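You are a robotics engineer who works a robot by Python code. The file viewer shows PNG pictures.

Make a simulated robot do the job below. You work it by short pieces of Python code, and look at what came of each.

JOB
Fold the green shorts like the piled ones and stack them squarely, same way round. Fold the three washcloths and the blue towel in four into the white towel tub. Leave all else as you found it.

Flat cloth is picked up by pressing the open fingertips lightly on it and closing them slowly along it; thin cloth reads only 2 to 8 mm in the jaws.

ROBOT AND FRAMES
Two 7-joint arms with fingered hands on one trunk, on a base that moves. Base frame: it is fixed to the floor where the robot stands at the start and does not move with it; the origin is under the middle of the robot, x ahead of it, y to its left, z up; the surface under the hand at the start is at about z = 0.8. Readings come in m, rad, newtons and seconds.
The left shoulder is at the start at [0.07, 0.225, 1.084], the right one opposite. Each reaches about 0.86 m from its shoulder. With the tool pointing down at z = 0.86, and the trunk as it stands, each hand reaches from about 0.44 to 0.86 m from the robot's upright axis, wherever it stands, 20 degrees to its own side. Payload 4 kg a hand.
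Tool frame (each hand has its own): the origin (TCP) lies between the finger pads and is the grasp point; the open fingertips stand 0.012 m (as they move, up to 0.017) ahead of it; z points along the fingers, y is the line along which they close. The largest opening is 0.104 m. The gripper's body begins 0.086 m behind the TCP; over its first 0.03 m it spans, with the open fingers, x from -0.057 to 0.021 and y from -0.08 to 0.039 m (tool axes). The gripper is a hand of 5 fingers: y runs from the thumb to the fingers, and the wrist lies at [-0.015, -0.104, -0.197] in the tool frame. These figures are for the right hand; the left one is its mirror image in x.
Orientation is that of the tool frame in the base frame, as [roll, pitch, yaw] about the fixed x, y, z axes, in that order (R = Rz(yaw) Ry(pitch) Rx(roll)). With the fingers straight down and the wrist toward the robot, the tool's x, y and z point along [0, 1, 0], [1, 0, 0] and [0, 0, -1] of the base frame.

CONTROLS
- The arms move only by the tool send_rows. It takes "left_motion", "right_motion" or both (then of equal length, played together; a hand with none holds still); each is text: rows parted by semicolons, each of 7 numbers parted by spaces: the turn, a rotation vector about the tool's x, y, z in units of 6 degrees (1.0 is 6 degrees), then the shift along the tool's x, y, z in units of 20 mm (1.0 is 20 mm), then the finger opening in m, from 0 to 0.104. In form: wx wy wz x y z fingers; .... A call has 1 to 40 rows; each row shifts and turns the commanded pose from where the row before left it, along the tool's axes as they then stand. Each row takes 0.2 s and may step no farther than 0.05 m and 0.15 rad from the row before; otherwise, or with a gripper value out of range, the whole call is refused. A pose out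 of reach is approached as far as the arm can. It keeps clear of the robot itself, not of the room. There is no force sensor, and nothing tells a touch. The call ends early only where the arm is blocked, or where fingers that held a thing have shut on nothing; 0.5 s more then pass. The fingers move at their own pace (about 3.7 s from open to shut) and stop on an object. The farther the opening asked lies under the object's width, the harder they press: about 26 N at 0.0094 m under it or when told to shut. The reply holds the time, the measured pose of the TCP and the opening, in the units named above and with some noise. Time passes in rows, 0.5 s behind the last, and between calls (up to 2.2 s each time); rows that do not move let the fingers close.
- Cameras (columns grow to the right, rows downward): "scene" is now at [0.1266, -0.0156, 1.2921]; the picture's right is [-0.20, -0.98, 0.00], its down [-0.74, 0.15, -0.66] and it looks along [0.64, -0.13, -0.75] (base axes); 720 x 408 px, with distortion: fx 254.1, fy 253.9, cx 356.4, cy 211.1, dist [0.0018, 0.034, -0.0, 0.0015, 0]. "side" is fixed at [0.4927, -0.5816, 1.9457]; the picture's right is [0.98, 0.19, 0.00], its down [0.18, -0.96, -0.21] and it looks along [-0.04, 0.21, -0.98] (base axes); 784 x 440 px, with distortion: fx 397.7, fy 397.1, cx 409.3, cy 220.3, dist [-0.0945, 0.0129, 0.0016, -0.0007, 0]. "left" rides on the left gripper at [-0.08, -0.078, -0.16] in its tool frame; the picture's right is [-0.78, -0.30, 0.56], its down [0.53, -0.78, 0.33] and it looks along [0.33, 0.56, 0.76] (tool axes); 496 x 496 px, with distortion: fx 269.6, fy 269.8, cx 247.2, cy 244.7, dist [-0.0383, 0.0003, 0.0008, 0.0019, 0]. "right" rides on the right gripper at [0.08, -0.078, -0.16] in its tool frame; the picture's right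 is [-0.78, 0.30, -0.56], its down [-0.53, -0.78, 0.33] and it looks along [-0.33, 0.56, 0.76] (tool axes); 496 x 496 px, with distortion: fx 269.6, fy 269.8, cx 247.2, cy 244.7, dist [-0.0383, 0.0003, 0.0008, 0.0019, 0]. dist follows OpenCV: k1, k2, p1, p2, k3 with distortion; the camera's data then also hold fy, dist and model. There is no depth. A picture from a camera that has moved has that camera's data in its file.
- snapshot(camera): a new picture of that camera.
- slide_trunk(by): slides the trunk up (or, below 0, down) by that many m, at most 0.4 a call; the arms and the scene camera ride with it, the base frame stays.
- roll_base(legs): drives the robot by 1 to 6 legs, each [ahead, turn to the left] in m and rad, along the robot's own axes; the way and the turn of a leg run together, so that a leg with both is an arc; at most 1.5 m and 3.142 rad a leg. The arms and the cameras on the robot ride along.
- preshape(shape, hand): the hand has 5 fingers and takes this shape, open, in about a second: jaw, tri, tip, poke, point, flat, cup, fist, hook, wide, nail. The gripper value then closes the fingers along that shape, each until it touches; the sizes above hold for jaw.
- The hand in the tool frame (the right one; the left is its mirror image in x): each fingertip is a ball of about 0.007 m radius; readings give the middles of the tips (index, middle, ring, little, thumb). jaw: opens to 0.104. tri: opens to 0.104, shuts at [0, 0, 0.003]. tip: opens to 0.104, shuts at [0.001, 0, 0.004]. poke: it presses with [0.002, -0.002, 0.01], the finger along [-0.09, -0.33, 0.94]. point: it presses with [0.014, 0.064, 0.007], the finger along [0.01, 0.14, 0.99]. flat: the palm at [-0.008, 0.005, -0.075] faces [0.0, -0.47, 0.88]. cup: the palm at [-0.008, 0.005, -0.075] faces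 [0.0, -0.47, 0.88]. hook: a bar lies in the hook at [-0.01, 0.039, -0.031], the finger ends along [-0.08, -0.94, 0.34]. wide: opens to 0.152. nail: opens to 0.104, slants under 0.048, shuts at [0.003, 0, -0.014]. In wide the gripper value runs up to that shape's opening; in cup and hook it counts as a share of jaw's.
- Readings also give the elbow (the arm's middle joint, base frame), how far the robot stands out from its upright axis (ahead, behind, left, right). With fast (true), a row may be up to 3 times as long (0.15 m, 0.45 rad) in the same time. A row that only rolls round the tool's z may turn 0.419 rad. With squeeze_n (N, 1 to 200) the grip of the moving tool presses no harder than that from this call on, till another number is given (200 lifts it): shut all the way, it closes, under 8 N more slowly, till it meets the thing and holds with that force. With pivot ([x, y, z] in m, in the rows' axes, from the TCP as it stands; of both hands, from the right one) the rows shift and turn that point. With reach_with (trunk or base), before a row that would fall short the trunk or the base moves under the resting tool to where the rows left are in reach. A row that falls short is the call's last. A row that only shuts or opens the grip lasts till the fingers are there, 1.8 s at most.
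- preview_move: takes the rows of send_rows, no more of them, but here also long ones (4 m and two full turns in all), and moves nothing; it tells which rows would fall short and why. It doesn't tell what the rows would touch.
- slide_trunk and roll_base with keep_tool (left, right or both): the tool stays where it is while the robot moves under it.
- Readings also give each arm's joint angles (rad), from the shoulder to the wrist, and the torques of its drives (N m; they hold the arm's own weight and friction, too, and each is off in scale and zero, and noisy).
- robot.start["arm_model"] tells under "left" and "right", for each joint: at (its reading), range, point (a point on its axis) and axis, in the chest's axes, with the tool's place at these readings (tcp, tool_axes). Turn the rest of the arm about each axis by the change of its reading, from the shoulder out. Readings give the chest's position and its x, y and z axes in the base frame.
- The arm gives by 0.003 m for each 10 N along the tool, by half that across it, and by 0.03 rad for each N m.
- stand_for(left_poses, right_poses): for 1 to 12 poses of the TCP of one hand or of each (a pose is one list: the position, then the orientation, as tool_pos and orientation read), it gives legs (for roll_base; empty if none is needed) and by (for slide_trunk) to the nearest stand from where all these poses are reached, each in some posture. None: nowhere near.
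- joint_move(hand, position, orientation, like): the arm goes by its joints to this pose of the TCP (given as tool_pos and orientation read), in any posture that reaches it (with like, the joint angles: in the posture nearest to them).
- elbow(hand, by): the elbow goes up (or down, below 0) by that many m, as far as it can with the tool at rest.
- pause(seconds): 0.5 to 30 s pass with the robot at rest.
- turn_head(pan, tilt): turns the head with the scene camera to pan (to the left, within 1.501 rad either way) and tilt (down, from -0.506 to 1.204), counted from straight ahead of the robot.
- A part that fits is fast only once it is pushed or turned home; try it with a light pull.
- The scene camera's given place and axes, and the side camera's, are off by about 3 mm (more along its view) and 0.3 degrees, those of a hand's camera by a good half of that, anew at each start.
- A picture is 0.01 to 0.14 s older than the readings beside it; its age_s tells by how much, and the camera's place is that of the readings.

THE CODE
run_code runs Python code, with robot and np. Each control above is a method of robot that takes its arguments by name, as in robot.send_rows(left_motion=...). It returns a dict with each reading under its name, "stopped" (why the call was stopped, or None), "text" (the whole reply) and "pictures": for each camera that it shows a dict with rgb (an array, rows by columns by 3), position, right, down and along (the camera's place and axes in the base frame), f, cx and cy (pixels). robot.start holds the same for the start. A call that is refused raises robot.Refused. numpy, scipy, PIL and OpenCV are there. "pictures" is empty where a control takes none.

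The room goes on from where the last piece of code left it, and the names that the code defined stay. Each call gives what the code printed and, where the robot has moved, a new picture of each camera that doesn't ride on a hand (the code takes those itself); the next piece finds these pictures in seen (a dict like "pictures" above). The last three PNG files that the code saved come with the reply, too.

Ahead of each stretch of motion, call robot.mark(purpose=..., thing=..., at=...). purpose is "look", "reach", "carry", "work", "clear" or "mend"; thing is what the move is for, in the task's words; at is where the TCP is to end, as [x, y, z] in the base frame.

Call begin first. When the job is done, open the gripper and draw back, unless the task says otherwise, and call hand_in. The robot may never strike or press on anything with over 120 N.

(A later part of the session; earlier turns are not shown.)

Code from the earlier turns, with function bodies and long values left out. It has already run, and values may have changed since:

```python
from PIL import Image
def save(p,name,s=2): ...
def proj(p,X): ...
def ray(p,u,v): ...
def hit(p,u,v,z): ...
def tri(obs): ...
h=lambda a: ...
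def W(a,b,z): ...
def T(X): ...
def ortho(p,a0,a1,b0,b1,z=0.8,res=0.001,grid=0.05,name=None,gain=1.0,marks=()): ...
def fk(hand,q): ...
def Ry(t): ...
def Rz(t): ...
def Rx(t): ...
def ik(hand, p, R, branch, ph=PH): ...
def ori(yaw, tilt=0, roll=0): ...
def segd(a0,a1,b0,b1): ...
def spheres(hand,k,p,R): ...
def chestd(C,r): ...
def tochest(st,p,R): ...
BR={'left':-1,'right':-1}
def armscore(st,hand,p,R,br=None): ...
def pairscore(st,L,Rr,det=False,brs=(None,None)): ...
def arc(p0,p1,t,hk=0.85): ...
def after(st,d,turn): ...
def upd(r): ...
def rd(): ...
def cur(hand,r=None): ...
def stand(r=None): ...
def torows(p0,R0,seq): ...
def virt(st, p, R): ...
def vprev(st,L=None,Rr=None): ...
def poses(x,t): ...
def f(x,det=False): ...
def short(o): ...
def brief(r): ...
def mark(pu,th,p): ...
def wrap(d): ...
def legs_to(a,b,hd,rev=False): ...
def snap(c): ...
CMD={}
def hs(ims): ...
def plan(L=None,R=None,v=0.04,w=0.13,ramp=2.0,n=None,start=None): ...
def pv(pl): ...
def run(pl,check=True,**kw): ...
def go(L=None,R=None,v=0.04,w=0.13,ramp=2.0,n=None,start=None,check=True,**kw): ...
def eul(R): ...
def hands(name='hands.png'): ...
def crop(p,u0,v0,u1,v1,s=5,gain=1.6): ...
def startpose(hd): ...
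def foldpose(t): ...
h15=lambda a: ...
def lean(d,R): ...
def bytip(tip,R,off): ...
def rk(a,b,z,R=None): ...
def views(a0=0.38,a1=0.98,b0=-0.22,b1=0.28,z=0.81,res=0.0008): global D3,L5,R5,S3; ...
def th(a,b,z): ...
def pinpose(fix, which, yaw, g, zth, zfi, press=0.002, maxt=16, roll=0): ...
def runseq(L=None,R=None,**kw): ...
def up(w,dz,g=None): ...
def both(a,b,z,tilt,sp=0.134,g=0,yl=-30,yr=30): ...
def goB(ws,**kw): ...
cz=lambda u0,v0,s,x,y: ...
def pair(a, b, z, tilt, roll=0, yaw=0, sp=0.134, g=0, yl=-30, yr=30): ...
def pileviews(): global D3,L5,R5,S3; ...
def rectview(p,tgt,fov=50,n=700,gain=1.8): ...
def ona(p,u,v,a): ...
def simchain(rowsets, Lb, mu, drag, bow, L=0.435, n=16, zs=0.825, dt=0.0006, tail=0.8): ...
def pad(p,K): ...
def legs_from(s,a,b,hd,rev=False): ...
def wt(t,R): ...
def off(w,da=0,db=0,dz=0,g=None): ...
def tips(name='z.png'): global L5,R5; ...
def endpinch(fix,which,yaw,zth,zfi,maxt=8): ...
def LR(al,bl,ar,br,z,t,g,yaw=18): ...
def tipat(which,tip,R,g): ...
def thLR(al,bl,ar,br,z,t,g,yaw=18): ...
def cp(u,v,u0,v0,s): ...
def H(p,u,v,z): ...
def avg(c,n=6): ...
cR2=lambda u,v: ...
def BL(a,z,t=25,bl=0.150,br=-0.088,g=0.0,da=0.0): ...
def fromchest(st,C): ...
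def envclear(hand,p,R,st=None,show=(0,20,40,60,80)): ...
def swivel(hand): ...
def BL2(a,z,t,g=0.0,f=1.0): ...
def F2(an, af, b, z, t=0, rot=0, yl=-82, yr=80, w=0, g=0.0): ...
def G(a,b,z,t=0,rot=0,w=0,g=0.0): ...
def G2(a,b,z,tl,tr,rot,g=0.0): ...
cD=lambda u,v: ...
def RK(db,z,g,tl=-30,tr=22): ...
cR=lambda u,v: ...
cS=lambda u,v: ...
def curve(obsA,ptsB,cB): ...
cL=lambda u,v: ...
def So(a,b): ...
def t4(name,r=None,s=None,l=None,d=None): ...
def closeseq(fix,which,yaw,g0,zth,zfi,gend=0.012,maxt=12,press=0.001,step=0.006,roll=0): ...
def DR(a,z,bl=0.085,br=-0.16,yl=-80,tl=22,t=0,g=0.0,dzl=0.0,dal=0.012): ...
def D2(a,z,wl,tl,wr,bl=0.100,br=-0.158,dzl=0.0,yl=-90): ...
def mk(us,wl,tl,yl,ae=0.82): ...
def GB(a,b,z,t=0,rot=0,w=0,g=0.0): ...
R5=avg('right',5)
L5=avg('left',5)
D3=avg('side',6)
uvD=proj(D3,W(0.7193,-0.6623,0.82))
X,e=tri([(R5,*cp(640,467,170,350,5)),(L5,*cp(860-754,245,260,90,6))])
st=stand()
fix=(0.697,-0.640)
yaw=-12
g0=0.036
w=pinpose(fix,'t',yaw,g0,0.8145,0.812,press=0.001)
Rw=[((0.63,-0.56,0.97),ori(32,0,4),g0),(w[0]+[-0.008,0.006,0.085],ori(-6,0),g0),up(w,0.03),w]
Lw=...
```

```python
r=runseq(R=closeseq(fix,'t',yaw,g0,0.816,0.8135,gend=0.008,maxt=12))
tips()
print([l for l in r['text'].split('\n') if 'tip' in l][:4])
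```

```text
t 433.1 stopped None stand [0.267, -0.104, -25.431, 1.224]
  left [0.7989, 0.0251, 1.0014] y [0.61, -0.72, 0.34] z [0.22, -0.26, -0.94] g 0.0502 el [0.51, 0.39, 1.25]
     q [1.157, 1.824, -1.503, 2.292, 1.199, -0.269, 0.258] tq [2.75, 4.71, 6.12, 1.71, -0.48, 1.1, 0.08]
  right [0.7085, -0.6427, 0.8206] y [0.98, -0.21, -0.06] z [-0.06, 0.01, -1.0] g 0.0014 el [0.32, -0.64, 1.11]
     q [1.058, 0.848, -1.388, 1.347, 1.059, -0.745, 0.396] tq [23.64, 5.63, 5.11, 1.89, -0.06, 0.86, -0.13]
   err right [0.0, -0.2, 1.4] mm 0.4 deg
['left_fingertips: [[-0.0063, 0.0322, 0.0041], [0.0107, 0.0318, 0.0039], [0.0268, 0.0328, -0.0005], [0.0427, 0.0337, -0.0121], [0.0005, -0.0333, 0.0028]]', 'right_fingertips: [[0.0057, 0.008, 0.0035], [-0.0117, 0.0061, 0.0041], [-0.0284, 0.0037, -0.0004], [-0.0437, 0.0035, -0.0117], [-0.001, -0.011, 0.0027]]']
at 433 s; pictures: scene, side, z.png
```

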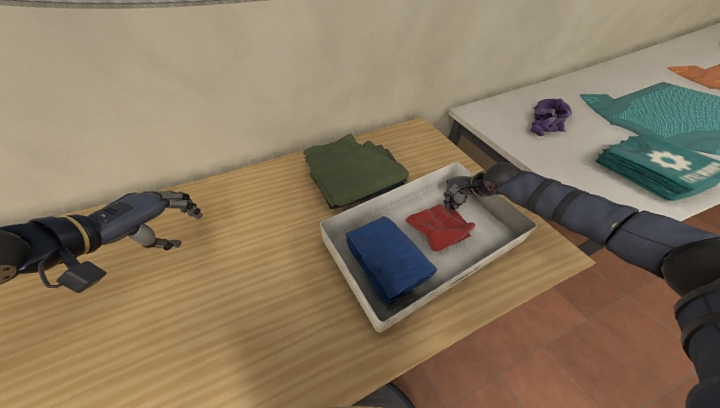

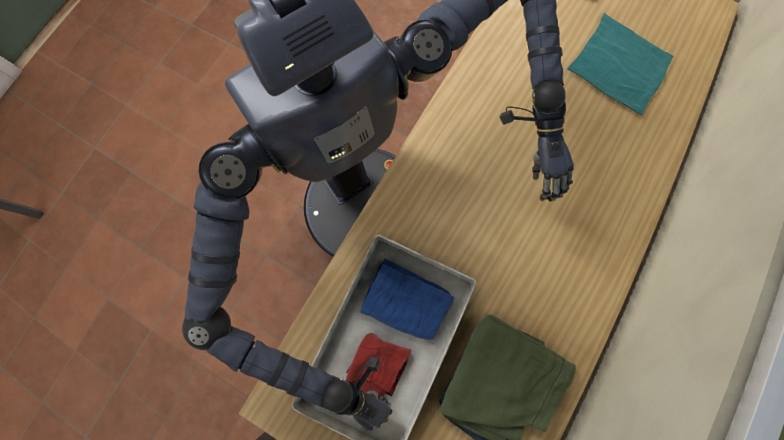

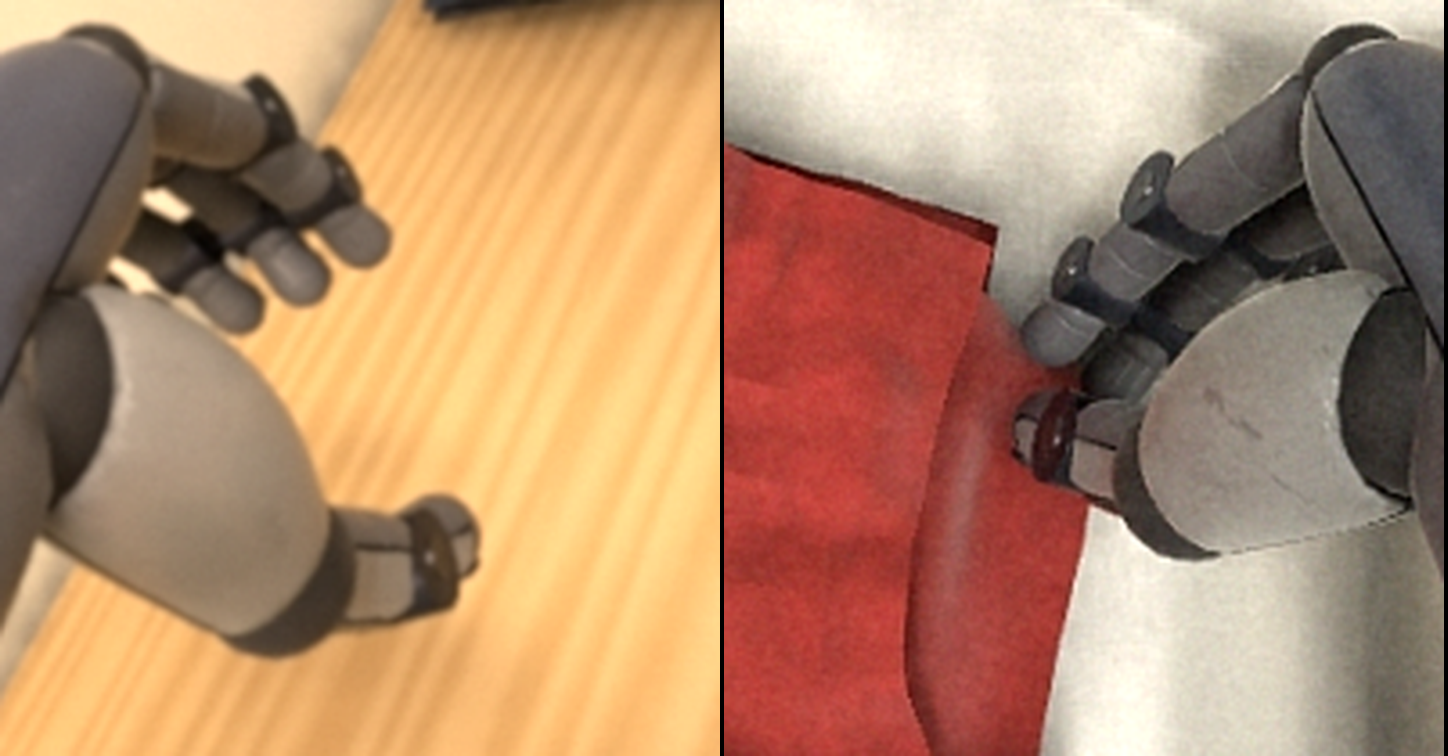

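```python
p,R_,_=CMD['right']
r=go(R=[(p+[0,0,0.022],R_,0.0)],v=0.008)
tips()
print([l for l in r['text'].split('\n') if 'tip' in l][1])
```

```text
t 434.7 stopped None stand [0.267, -0.104, -25.423, 1.224]
  left [0.7991, 0.0252, 1.0013] y [0.61, -0.72, 0.34] z [0.22, -0.26, -0.94] g 0.0502 el [0.51, 0.39, 1.25]
     q [1.157, 1.824, -1.503, 2.292, 1.199, -0.269, 0.258] tq [2.8, 5.12, 7.4, 1.3, -0.43, 1.1, 0.13]
  right [0.7083, -0.6428, 0.8419] y [0.98, -0.21, -0.06] z [-0.06, 0.01, -1.0] g 0.0 el [0.31, -0.64, 1.12]
     q [1.084, 0.871, -1.372, 1.389, 1.072, -0.791, 0.398] tq [24.2, 5.19, 5.37, 1.15, -0.07, 0.94, -0.04]
   err right [-0.1, -0.4, 0.7] mm 0.3 deg
right_fingertips: [[0.006, 0.0061, 0.0047], [-0.0119, 0.0006, 0.0022], [-0.0277, 0.0031, 0.0007], [-0.0431, 0.0052, -0.0126], [-0.001, -0.002, 0.0025]]
at 435 s; pictures: scene, side, z.png
```

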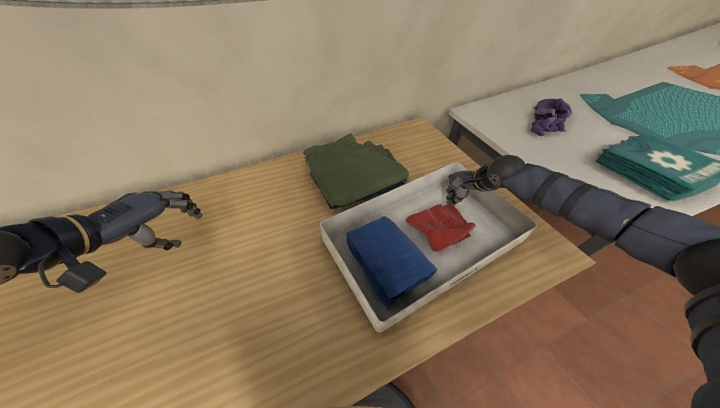

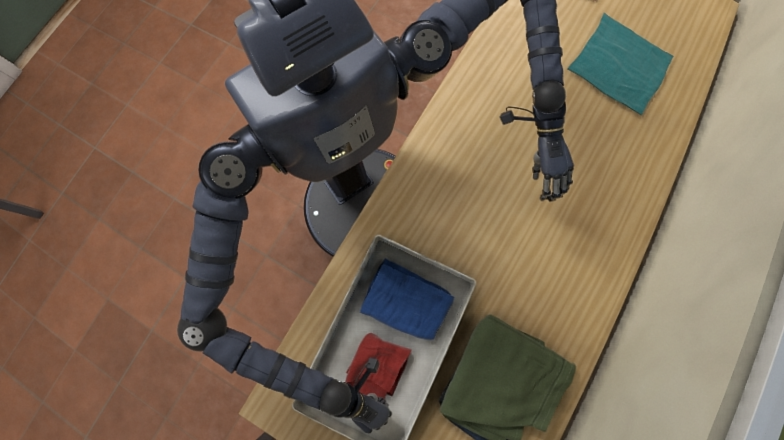

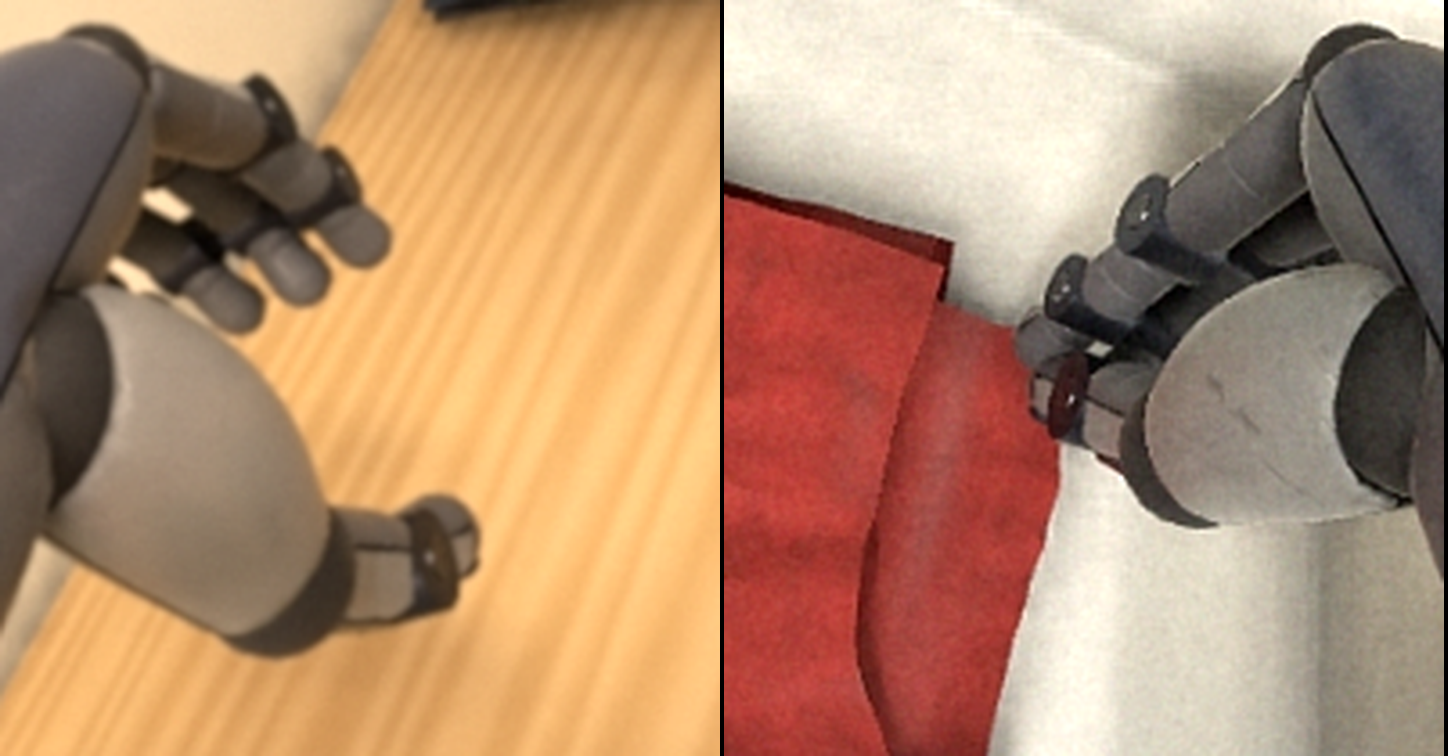

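```python
fix=(0.674,-0.638);yaw=-5;g0=0.048
w=pinpose(fix,'t',yaw,g0,0.8165,0.8115,press=0.001)
r=go(R=[(p+[-0.002,0.001,0.022],R_,g0),(w[0]+[0,0,0.022],w[1],g0),(w[0]+[0,0,0.014],w[1],g0),w],v=0.012,n=10)
tips()
```

```text
t 438.3 stopped None stand [0.267, -0.104, -25.431, 1.224]
  left [0.7988, 0.0254, 1.0014] y [0.61, -0.72, 0.34] z [0.22, -0.26, -0.94] g 0.0502 el [0.51, 0.39, 1.25]
     q [1.157, 1.824, -1.504, 2.292, 1.197, -0.269, 0.258] tq [2.88, 5.39, 6.59, 1.15, -0.41, 1.07, 0.17]
  right [0.7063, -0.641, 0.8189] y [0.99, -0.09, -0.06] z [-0.06, 0.0, -1.0] g 0.048 el [0.32, -0.64, 1.11]
     q [1.049, 0.852, -1.374, 1.319, 1.185, -0.716, 0.175] tq [20.47, 4.35, 4.58, 0.67, -0.04, 0.74, -0.11]
   err right [0.8, -0.2, 2.4] mm 0.3 deg
at 438 s; pictures: scene, side, z.png
```

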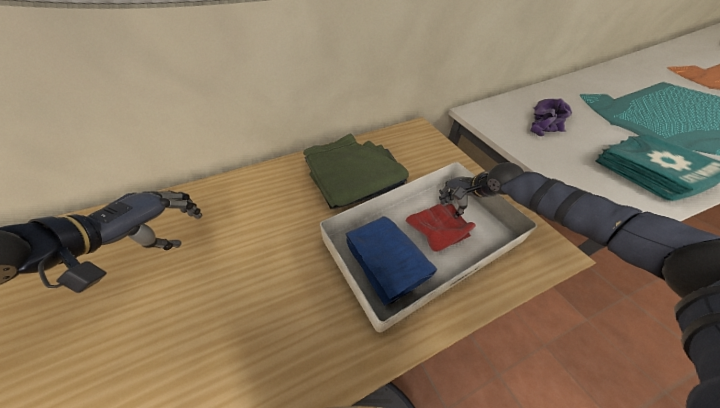

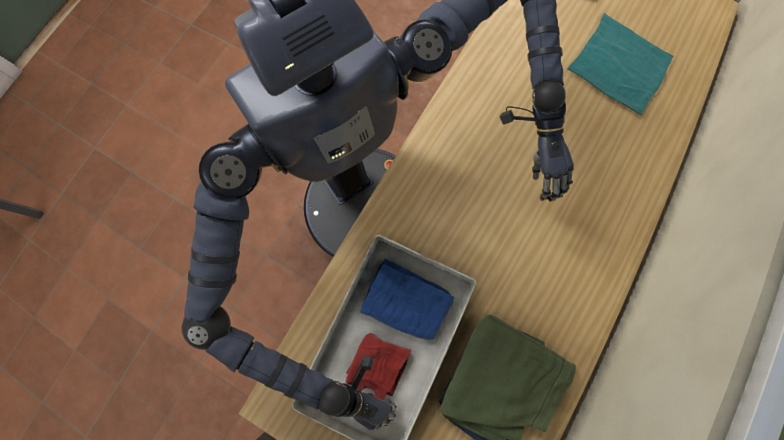

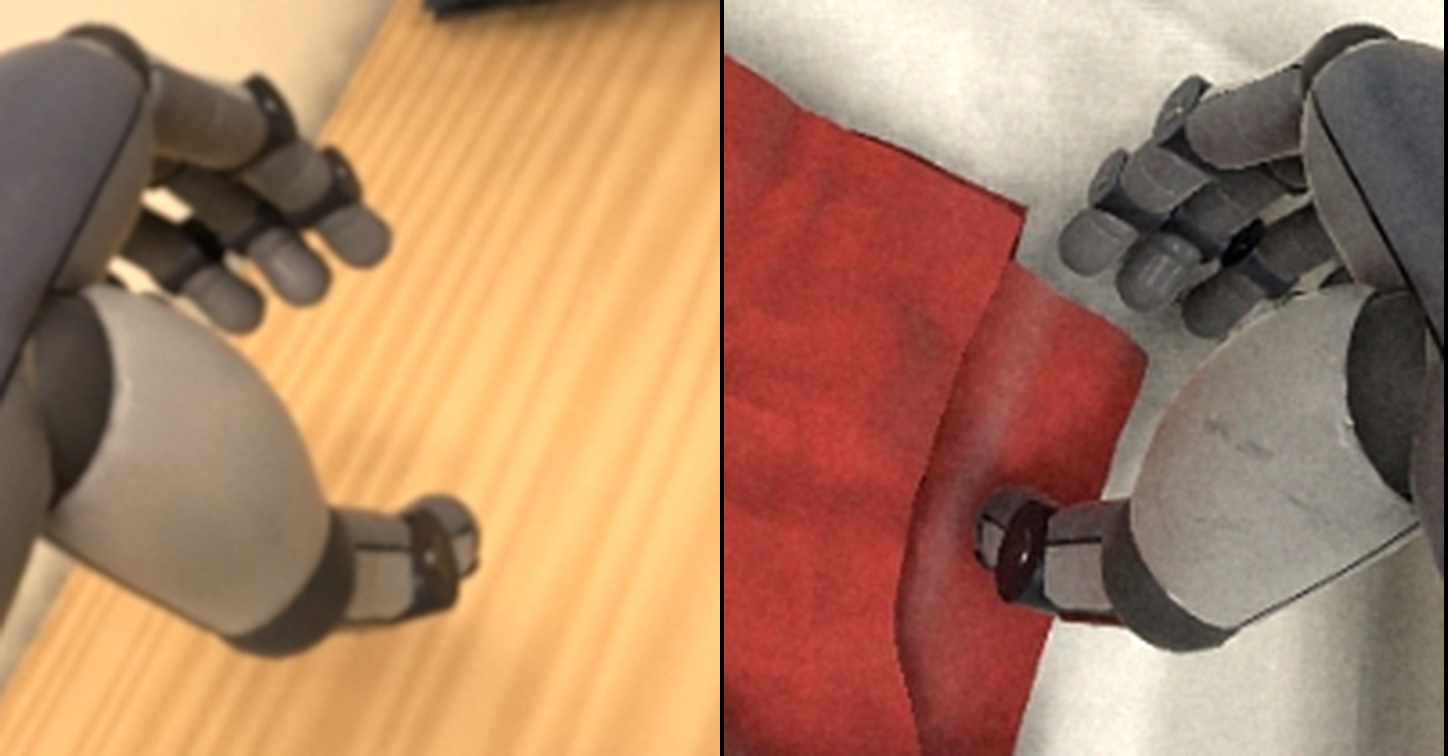

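```python
r=runseq(R=closeseq(fix,'t',yaw,g0,0.8165,0.812,gend=0.010,maxt=10))
tips()
print([l for l in r['text'].split('\n') if 'tip' in l][1])
```

```text
t 440.2 stopped None stand [0.267, -0.104, -25.427, 1.224]
  left [0.7992, 0.0251, 1.0013] y [0.61, -0.72, 0.34] z [0.22, -0.26, -0.94] g 0.0502 el [0.51, 0.39, 1.25]
     q [1.157, 1.824, -1.503, 2.292, 1.199, -0.269, 0.258] tq [2.97, 5.2, 6.65, 1.52, -0.45, 1.06, 0.16]
  right [0.6872, -0.6395, 0.8196] y [0.99, -0.09, -0.14] z [-0.14, 0.01, -0.99] g 0.0164 el [0.31, -0.64, 1.12]
     q [1.061, 0.873, -1.379, 1.349, 1.211, -0.799, 0.169] tq [23.77, 5.08, 5.06, 1.3, 0.02, 0.91, -0.14]
   err right [0.4, -0.4, 0.9] mm 0.33 deg
right_fingertips: [[0.0056, 0.0134, 0.0028], [-0.0111, 0.0142, 0.0024], [-0.0267, 0.0125, -0.0001], [-0.0431, 0.0145, -0.0122], [0.0006, -0.0055, -0.0001]]
at 440 s; pictures: scene, side, z.png
```

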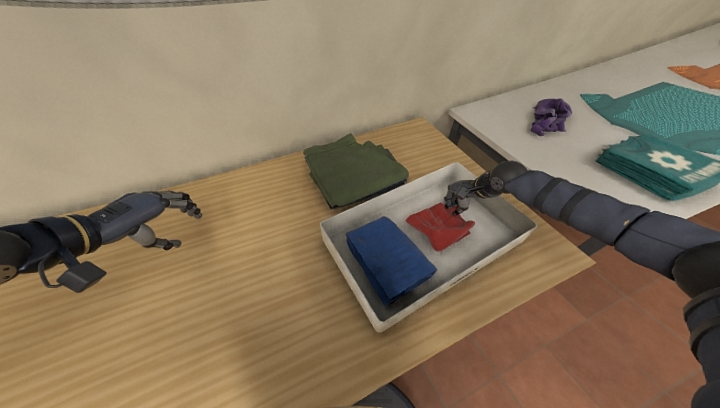

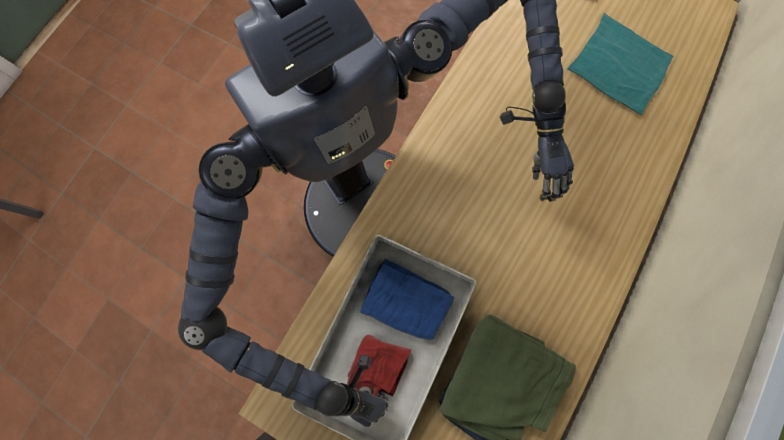

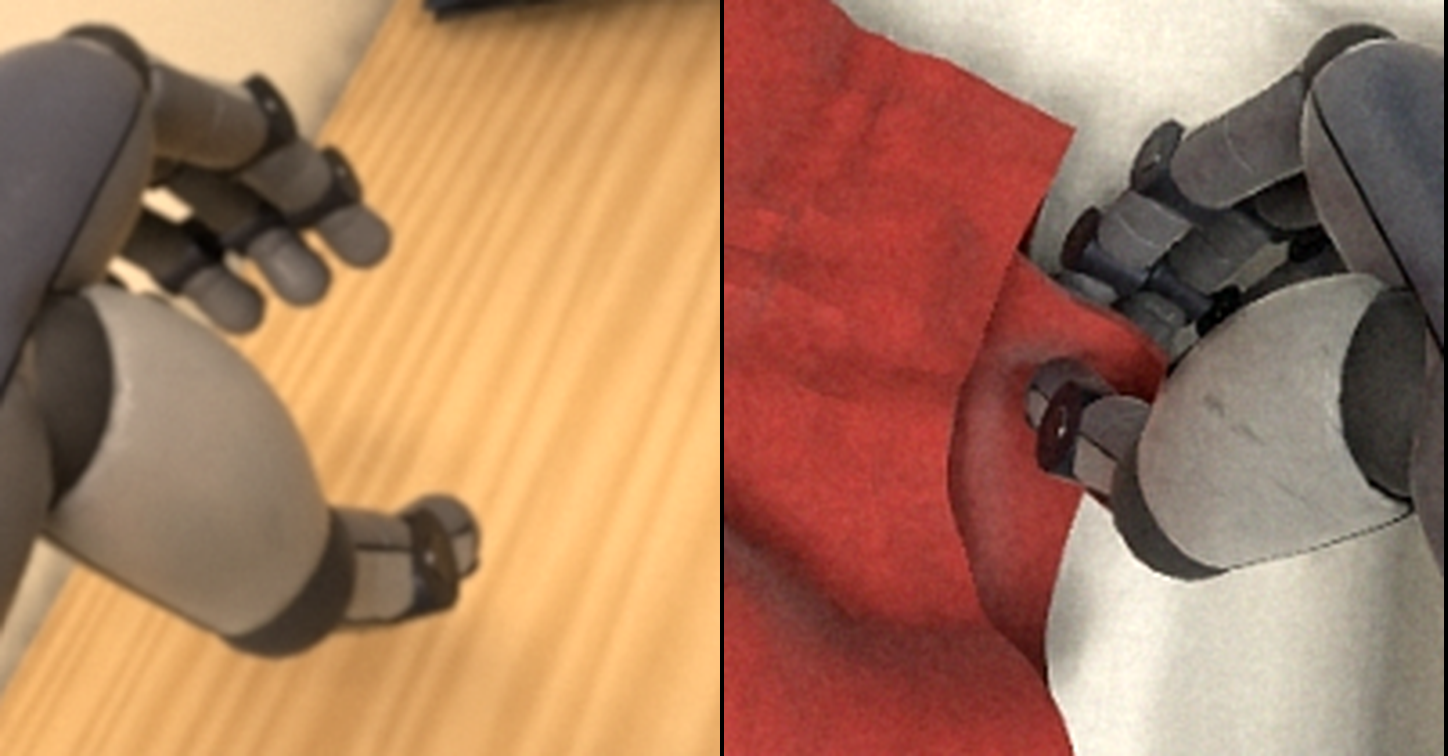

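```python
p,R_,_=CMD['right']
Rw=[(p+[0,0,0.012],R_,0.0),((0.68,-0.625,0.95),ori(-3,0),0.0),((0.69,-0.595,1.18),ori(2,14),0.0),((0.72,-0.52,1.285),ori(8,24),0.0),((0.77,-0.33,1.295),ori(16,28),0.0),((0.78,-0.15,1.26),ori(22,28),0.0)]
Lw=[((0.80,0.025,1.0),ori(-50,20),0.05)]*3+[((0.80,0.04,1.0),ori(-50,24),0.05),((0.79,0.07,1.0),ori(-52,32),0.05),((0.785,0.09,1.0),ori(-55,40),0.05)]
print(pv(plan(L=Lw,R=Rw,v=0.04,ramp=3)))
mark('mend','red washcloth',Rw[-1][0])
r=go(L=Lw,R=Rw,v=0.04,ramp=3)
print([l for l in r['text'].split('\n') if 'tip' in l][1])
L5,R5=hands()
S3=snap('scene');D3=snap('side');Image.fromarray(S3['rgb']).resize((1440,816),Image.LANCZOS).save('s.png')
```

```text
(25, ['every row is in reach'])
t 445.7 stopped None stand [0.267, -0.104, -25.431, 1.224]
  left [0.7838, 0.0897, 1.0018] y [0.44, -0.63, 0.64] z [0.37, -0.52, -0.77] g 0.0502 el [0.51, 0.37, 1.32]
     q [0.565, 1.986, -1.419, 2.122, 1.0, 0.679, 0.305] tq [1.39, 11.06, 5.6, 1.07, -0.06, 1.01, 0.07]
  right [0.7798, -0.1501, 1.2605] y [0.82, 0.33, 0.48] z [0.44, 0.18, -0.88] g 0.0092 el [0.51, -0.51, 1.28]
     q [1.737, 0.169, -1.229, 1.819, 0.941, -1.14, 0.953] tq [23.29, 1.87, 6.2, -1.6, -0.68, 1.13, 0.01]
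   err left [-1.2, -0.3, 1.8] mm 0.3 deg
   err right [-0.2, -0.1, 0.5] mm 0.47 deg
right_fingertips: [[0.0062, 0.0132, 0.0052], [-0.0111, 0.0122, 0.0038], [-0.027, 0.0055, 0.0004], [-0.0413, 0.0082, -0.0118], [0.0018, -0.0037, -0.0002]]
at 447 s; pictures: scene, side, hands.png, s.png
```

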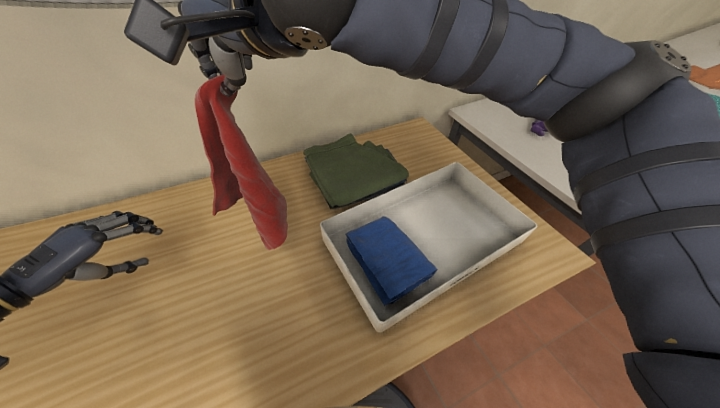

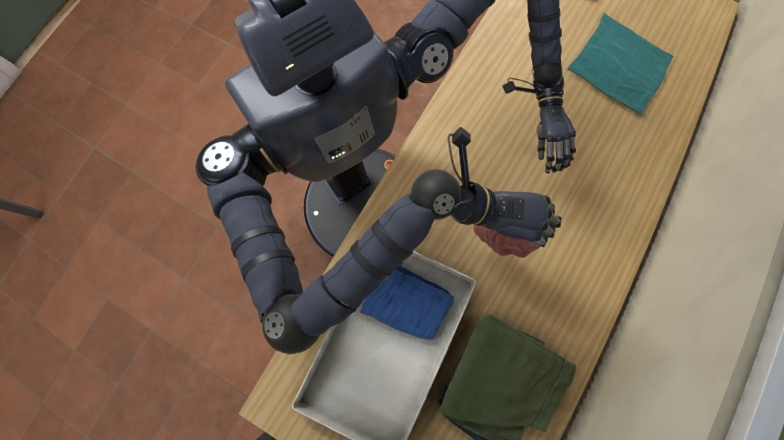

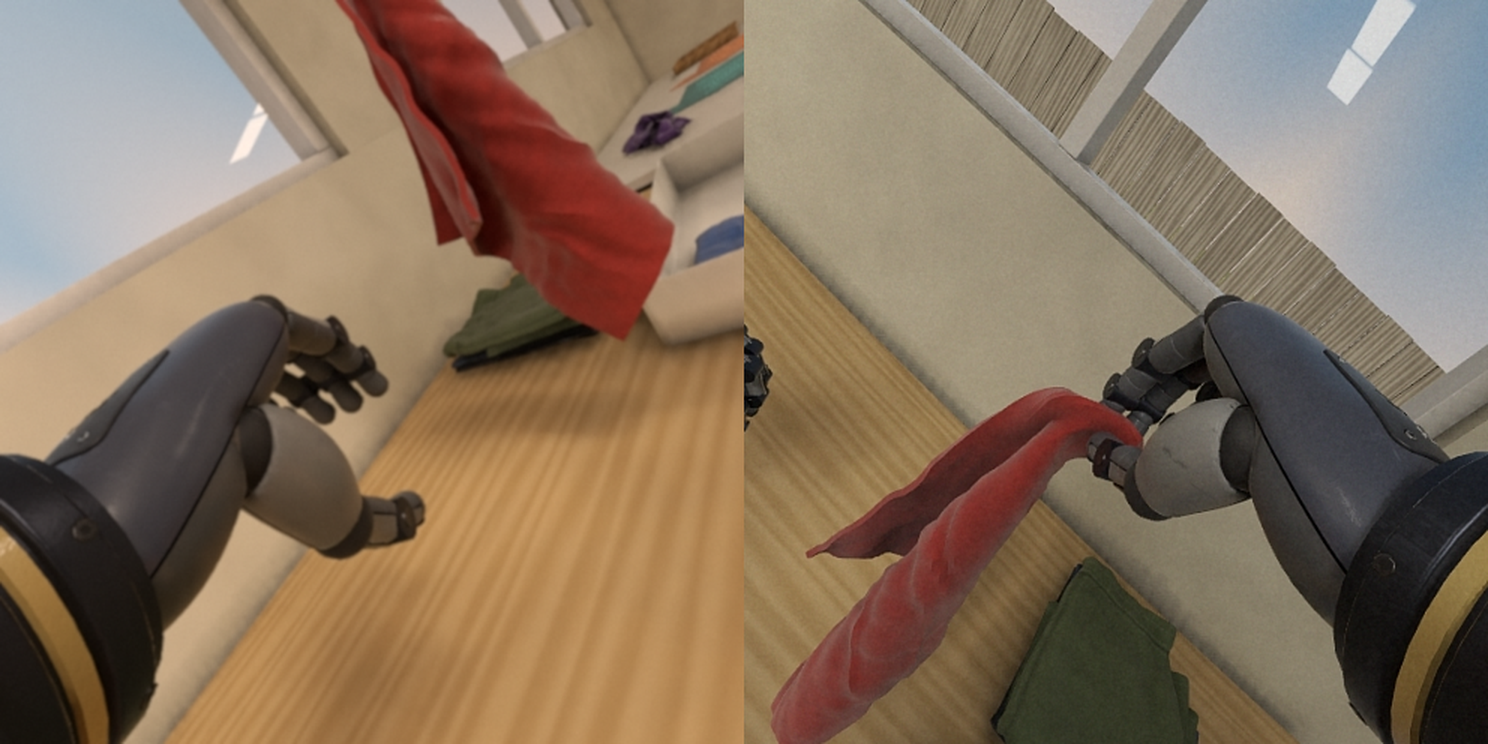

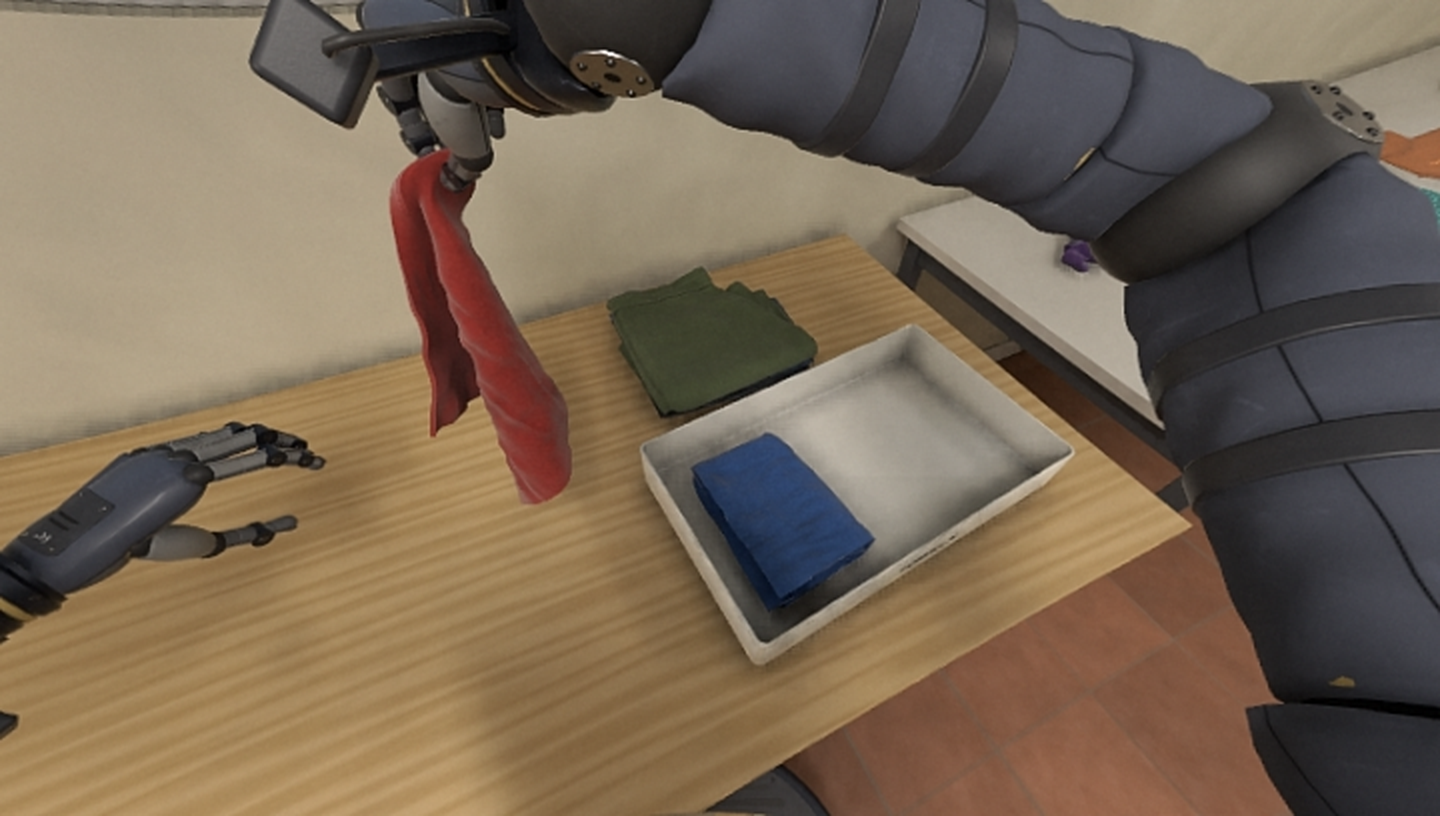

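```python
R5=avg('right',3);L5=avg('left',3);S3=avg('scene',3)
Image.fromarray(hs([crop(L5,220,20,380,200,4,1.4),crop(R5,20,250,200,430,4,1.8)])).save('z.png')
Image.fromarray(crop(S3,180,120,300,260,5.5,1.4)).save('z2.png')
for nm,l in (('a',(477,245)),('b',(438,245)),('c',(466,250))):
    X,e=tri([(R5,(807-744)/1.5,555/1.5),(S3,432/2,436/2),(L5,l[0]/1.5,l[1]/1.5)]);print(nm,T(X).round(4),e)
X,e=tri([(R5,(807-744)/1.5,555/1.5),(S3,432/2,436/2)]);print(T(X).round(4),e,proj(L5,X)*1.5)
```

```text
a [ 0.7679 -0.0497  1.0315] [array([ -5.4, -12.1]), array([ 5.8, -2.5]), array([ 7. , -1.2])]
b [ 0.7728 -0.046   1.0372] [array([ -2., -20.]), array([ 2.2, -5.4]), array([24.1, -2. ])]
c [ 0.771  -0.0482  1.0306] [array([ -3.9, -14.6]), array([ 4.9, -3.1]), array([11.7, -1.5])]
[ 0.7575 -0.0539  1.0417] [array([-9.6, -7.2]), array([ 6.6, -2.5])] [494.42999588 218.60412418]
at 449 s; pictures: z.png, z2.png
```

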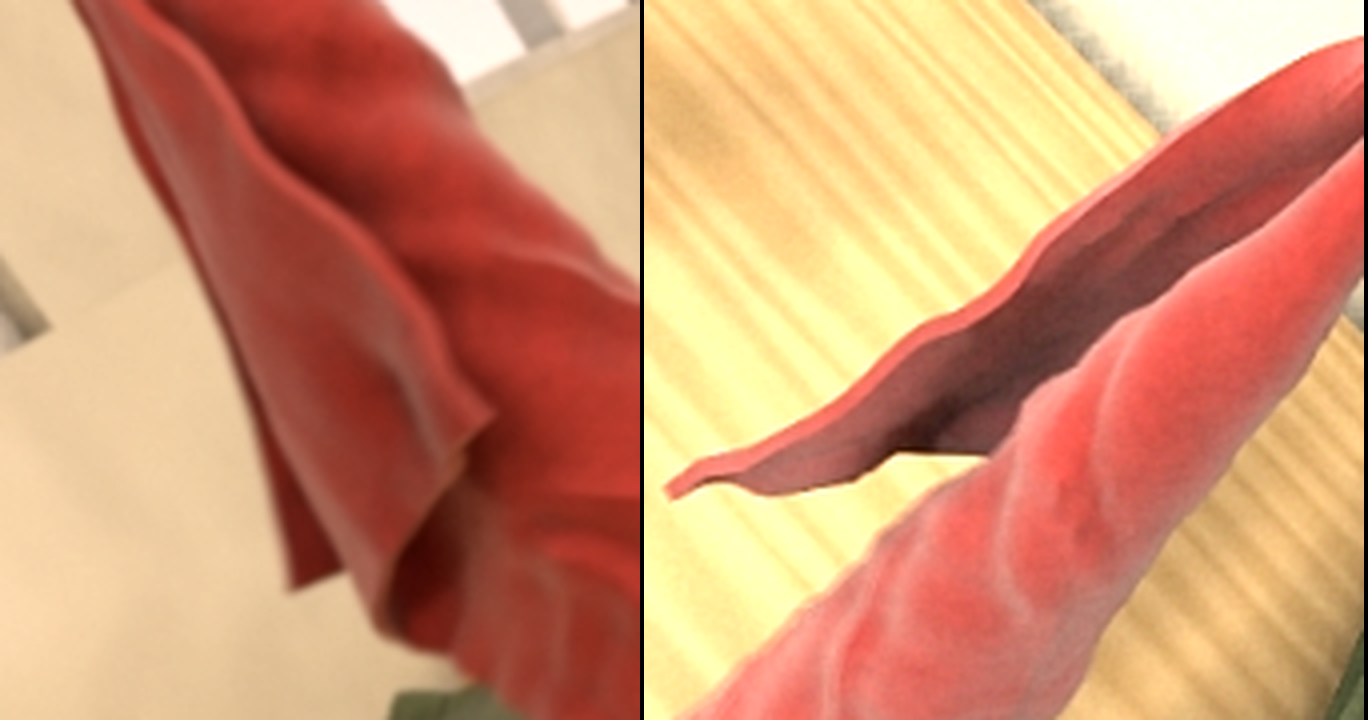

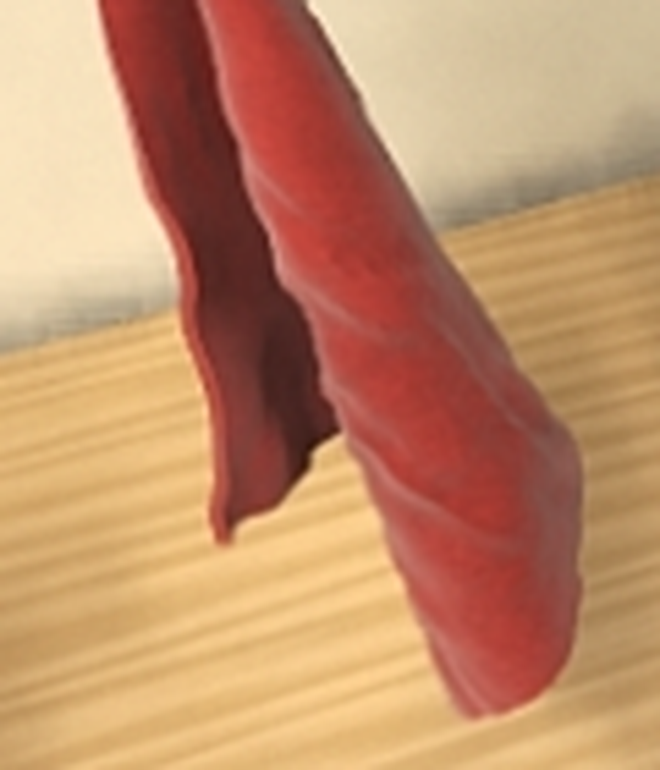

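```python
def t3(name,r=None,s=None,l=None):
    o=[]
    if r:o.append((R5,*cp(r[0]-644,r[1],20,250,4)))
    if s:o.append((S3,*cp(*s,180,120,5.5)))
    if l:o.append((L5,*cp(*l,220,20,4)))
    X,e=tri(o);print(name,T(X).round(3),e);return T(X)
B=t3('corner',(672,492),(222,542),(492,412))
t3('hem up',(930,320),(188,320),(415,300))
t3('hem up2',(1045,240),(155,200),(265,160))
t3('bottom',(850,483),(300,475),(390,565))
t3('bottom2',(770,495),(265,512),(440,495))
t3('bottom3',(900,452),(312,452),(385,630))
R5b=snap('right');L5b=snap('left');Image.fromarray(hs([crop(L5b,220,20,380,200,4,1.4),crop(R5b,20,250,200,430,4,1.8)])).save('z.png')
```

```text
corner [ 0.741 -0.058  1.053] [array([-6., -1.]), array([ 3.1, -0.9]), array([-3.3,  0.7])]
hem up [ 0.773 -0.078  1.1  ] [array([-9.9, 12.2]), array([7.9, 6.8]), array([-31. ,  -2.2])]
hem up2 [ 0.782 -0.087  1.144] [array([-6.5,  9.1]), array([7.7, 5.1]), array([-22.2,  -2.8])]
bottom [ 0.788 -0.078  1.028] [array([-1.4, -4.9]), array([ 1.2, -1.6]), array([ 5.1, -0.2])]
bottom2 [ 0.763 -0.069  1.04 ] [array([-4.3, -3.5]), array([ 2.5, -1.8]), array([1.8, 0.2])]
bottom3 [ 0.808 -0.081  1.015] [array([-1.6, -1.6]), array([ 1.3, -0.4]), array([ 0.2, -0.1])]
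at 452 s; pictures: z.png
```

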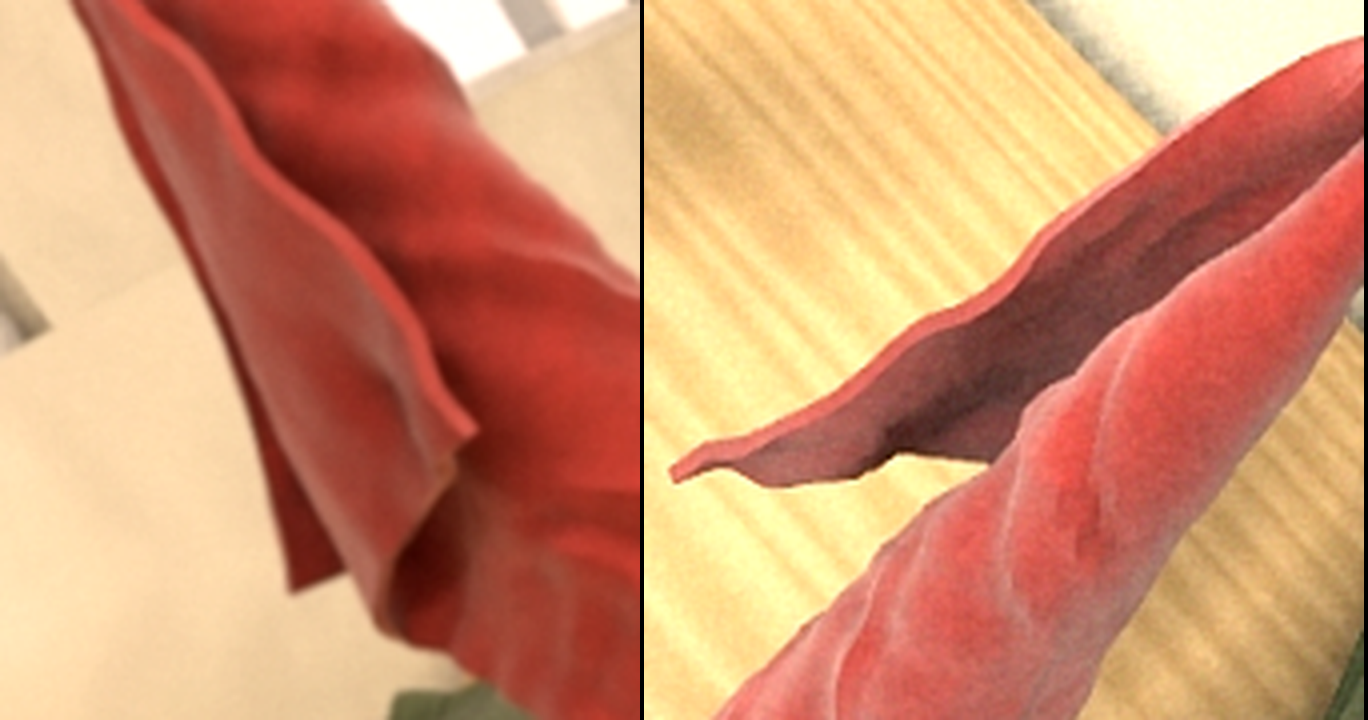

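```python
pr,Rr_=CMD['right'][:2]
Bc=np.array([0.744,-0.060,1.050]);eh=np.array([0.30,-0.2,0.93]);es=np.array([0.83,-0.28,-0.47])
nrm=np.cross(es,-eh);nrm/=np.linalg.norm(nrm);zz=es/np.linalg.norm(es);xx=np.cross(nrm,zz);R0=np.stack([xx,nrm,zz],1);print(R0.round(2))
G0=Bc+0.022*zz-0.028*xx
st=stand();res=[];print(BR)
for dy in (-20,-35,-50,-65):
  for da in (0,0.04,0.08):
    for db in (-0.03,0,0.04):
      for dz in (-0.05,):
        Q=Rz(np.radians(dy));pn=pr+[da,db,dz]
        for ip in (-20,0,20):
          for mis in (0,-15):
            RL=Rz(np.radians(mis))@Q@R0@Ry(np.radians(ip));pL=pn+Q@(G0-pr)
            sc=[min(pairscore(st,(pL-k*RL[:,2],RL),(pn,Q@Rr_),brs=(br,None)) for k in (0,0.06)) for br in (1,-1)]
            res.append((round(float(max(sc)),3),[round(float(s),3) for s in sc],dy,da,db,dz,ip,mis))
res.sort(reverse=True)
for x in res[:25]: print(x)
```

```text
[[-0.42  0.36  0.83]
 [ 0.24  0.93 -0.28]
 [-0.88  0.08 -0.47]]
{'left': -1, 'right': -1}
(0.04, [0.04, 0.04], -20, 0.08, -0.03, -0.05, -20, -15)
(0.034, [0.034, 0.034], -20, 0.08, -0.03, -0.05, -20, 0)
(0.034, [0.034, 0.034], -35, 0, -0.03, -0.05, -20, -15)
(0.031, [0.031, 0.031], -20, 0.08, 0, -0.05, -20, -15)
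(0.031, [0.031, 0.031], -35, 0.04, -0.03, -0.05, -20, 0)
(0.031, [0.031, 0.031], -35, 0.04, -0.03, -0.05, -20, -15)
(0.03, [0.03, 0.03], -20, 0.08, -0.03, -0.05, 20, 0)
(0.029, [0.029, 0.029], -20, 0.08, 0, -0.05, -20, 0)
(0.026, [0.026, 0.026], -35, 0.08, -0.03, -0.05, 20, 0)
(0.026, [0.026, 0.026], -35, 0.08, -0.03, -0.05, -20, 0)
(0.026, [0.026, 0.026], -35, 0.08, -0.03, -0.05, -20, -15)
(0.026, [0.02, 0.026], -35, 0.08, -0.03, -0.05, 20, -15)
(0.026, [0.009, 0.026], -35, 0.08, -0.03, -0.05, 0, -15)
(0.026, [-0.037, 0.026], -35, 0.08, -0.03, -0.05, 0, 0)
(0.025, [0.025, 0.025], -35, 0, 0, -0.05, -20, -15)
(0.025, [0.0, 0.025], -35, 0.04, -0.03, -0.05, 0, -15)
(0.024, [0.024, 0.024], -20, 0.08, -0.03, -0.05, 20, -15)
(0.024, [0.024, 0.024], -20, 0.04, 0.04, -0.05, -20, -15)
(0.022, [0.022, 0.022], -20, 0.04, 0, -0.05, -20, -15)
(0.022, [0.022, 0.022], -20, 0.04, -0.03, -0.05, -20, -15)
(0.022, [0.022, 0.022], -35, 0.04, 0, -0.05, -20, 0)
(0.022, [0.022, 0.022], -35, 0.04, 0, -0.05, -20, -15)
(0.022, [0.017, 0.022], -35, 0.04, 0, -0.05, 0, -15)
(0.021, [0.01, 0.021], -35, 0.04, -0.03, -0.05, 20, -15)
(0.02, [0.02, 0.02], -20, 0.08, 0.04, -0.05, -20, 0)
at 452 s; pictures: none, as the robot has not moved
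```

```python
X,e=tri([(S3,530/2,503/2),(L5,625/1.5,340/1.5)]);print('lowest',T(X).round(3),e)
def cand(dy,d,ip,mis):
    Q=Rz(np.radians(dy));pn=pr+d
    RL=Rz(np.radians(mis))@Q@R0@Ry(np.radians(ip));pL=pn+Q@(G0-pr)
    return pn,Q@Rr_,pL,RL
for c in ((-30,[0.07,-0.01,-0.04],-20,-10),(-25,[0.08,-0.02,-0.04],-20,-12),(-30,[0.07,-0.01,-0.04],-10,-10)):
    pn,Rn,pL,RL=cand(*c)
    print(c,pL.round(3),pairscore(st,(pL-0.065*RL[:,2],RL),(pn,Rn),det=True,brs=(1,None)))
    pl=plan(L=[(pL-0.065*RL[:,2],RL,0.05),(pL,RL,0.05)],R=[(pn,Rn,0.0),(pn,Rn,0.0)]);print(pv(pl))
    print('  low',(pn+Rz(np.radians(c[0]))@(T(X)-pr)).round(3))
```

```text
lowest [ 0.741 -0.092  0.911] [array([-1. , -2.5]), array([6.7, 1.1])]
(-30, [0.07, -0.01, -0.04], -20, -10) [ 0.883 -0.09   1.024] (np.float64(0.026), np.float64(0.167), np.float64(70.0), array([-0.45,  0.95,  0.03,  2.29,  2.57,  0.59, -0.31]), np.float64(88.0), array([ 1.73, -0.1 , -1.36,  1.55,  0.63, -1.48,  1.31]))
(16, ['every row is in reach'])
  low [ 0.846 -0.09   0.871]
(-25, [0.08, -0.02, -0.04], -20, -12) [ 0.887 -0.098  1.024] (np.float64(0.032), np.float64(0.169), np.float64(70.0), array([-0.37,  0.97, -0.09,  2.3 ,  2.53,  0.72, -0.28]), np.float64(88.0), array([ 1.73, -0.04, -1.37,  1.55,  0.67, -1.35,  1.24]))
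(16, ['every row is in reach'])
  low [ 0.85  -0.101  0.871]
(-30, [0.07, -0.01, -0.04], -10, -10) [ 0.883 -0.09   1.024] (np.float64(0.026), np.float64(0.126), np.float64(100.0), array([-0.17,  1.48, -0.39,  2.37,  2.69,  0.92, -0.03]), np.float64(88.0), array([ 1.73, -0.1 , -1.36,  1.55,  0.63, -1.48,  1.31]))
(16, ['every row is in reach'])
  low [ 0.846 -0.09   0.871]
at 453 s; pictures: scene, side
```

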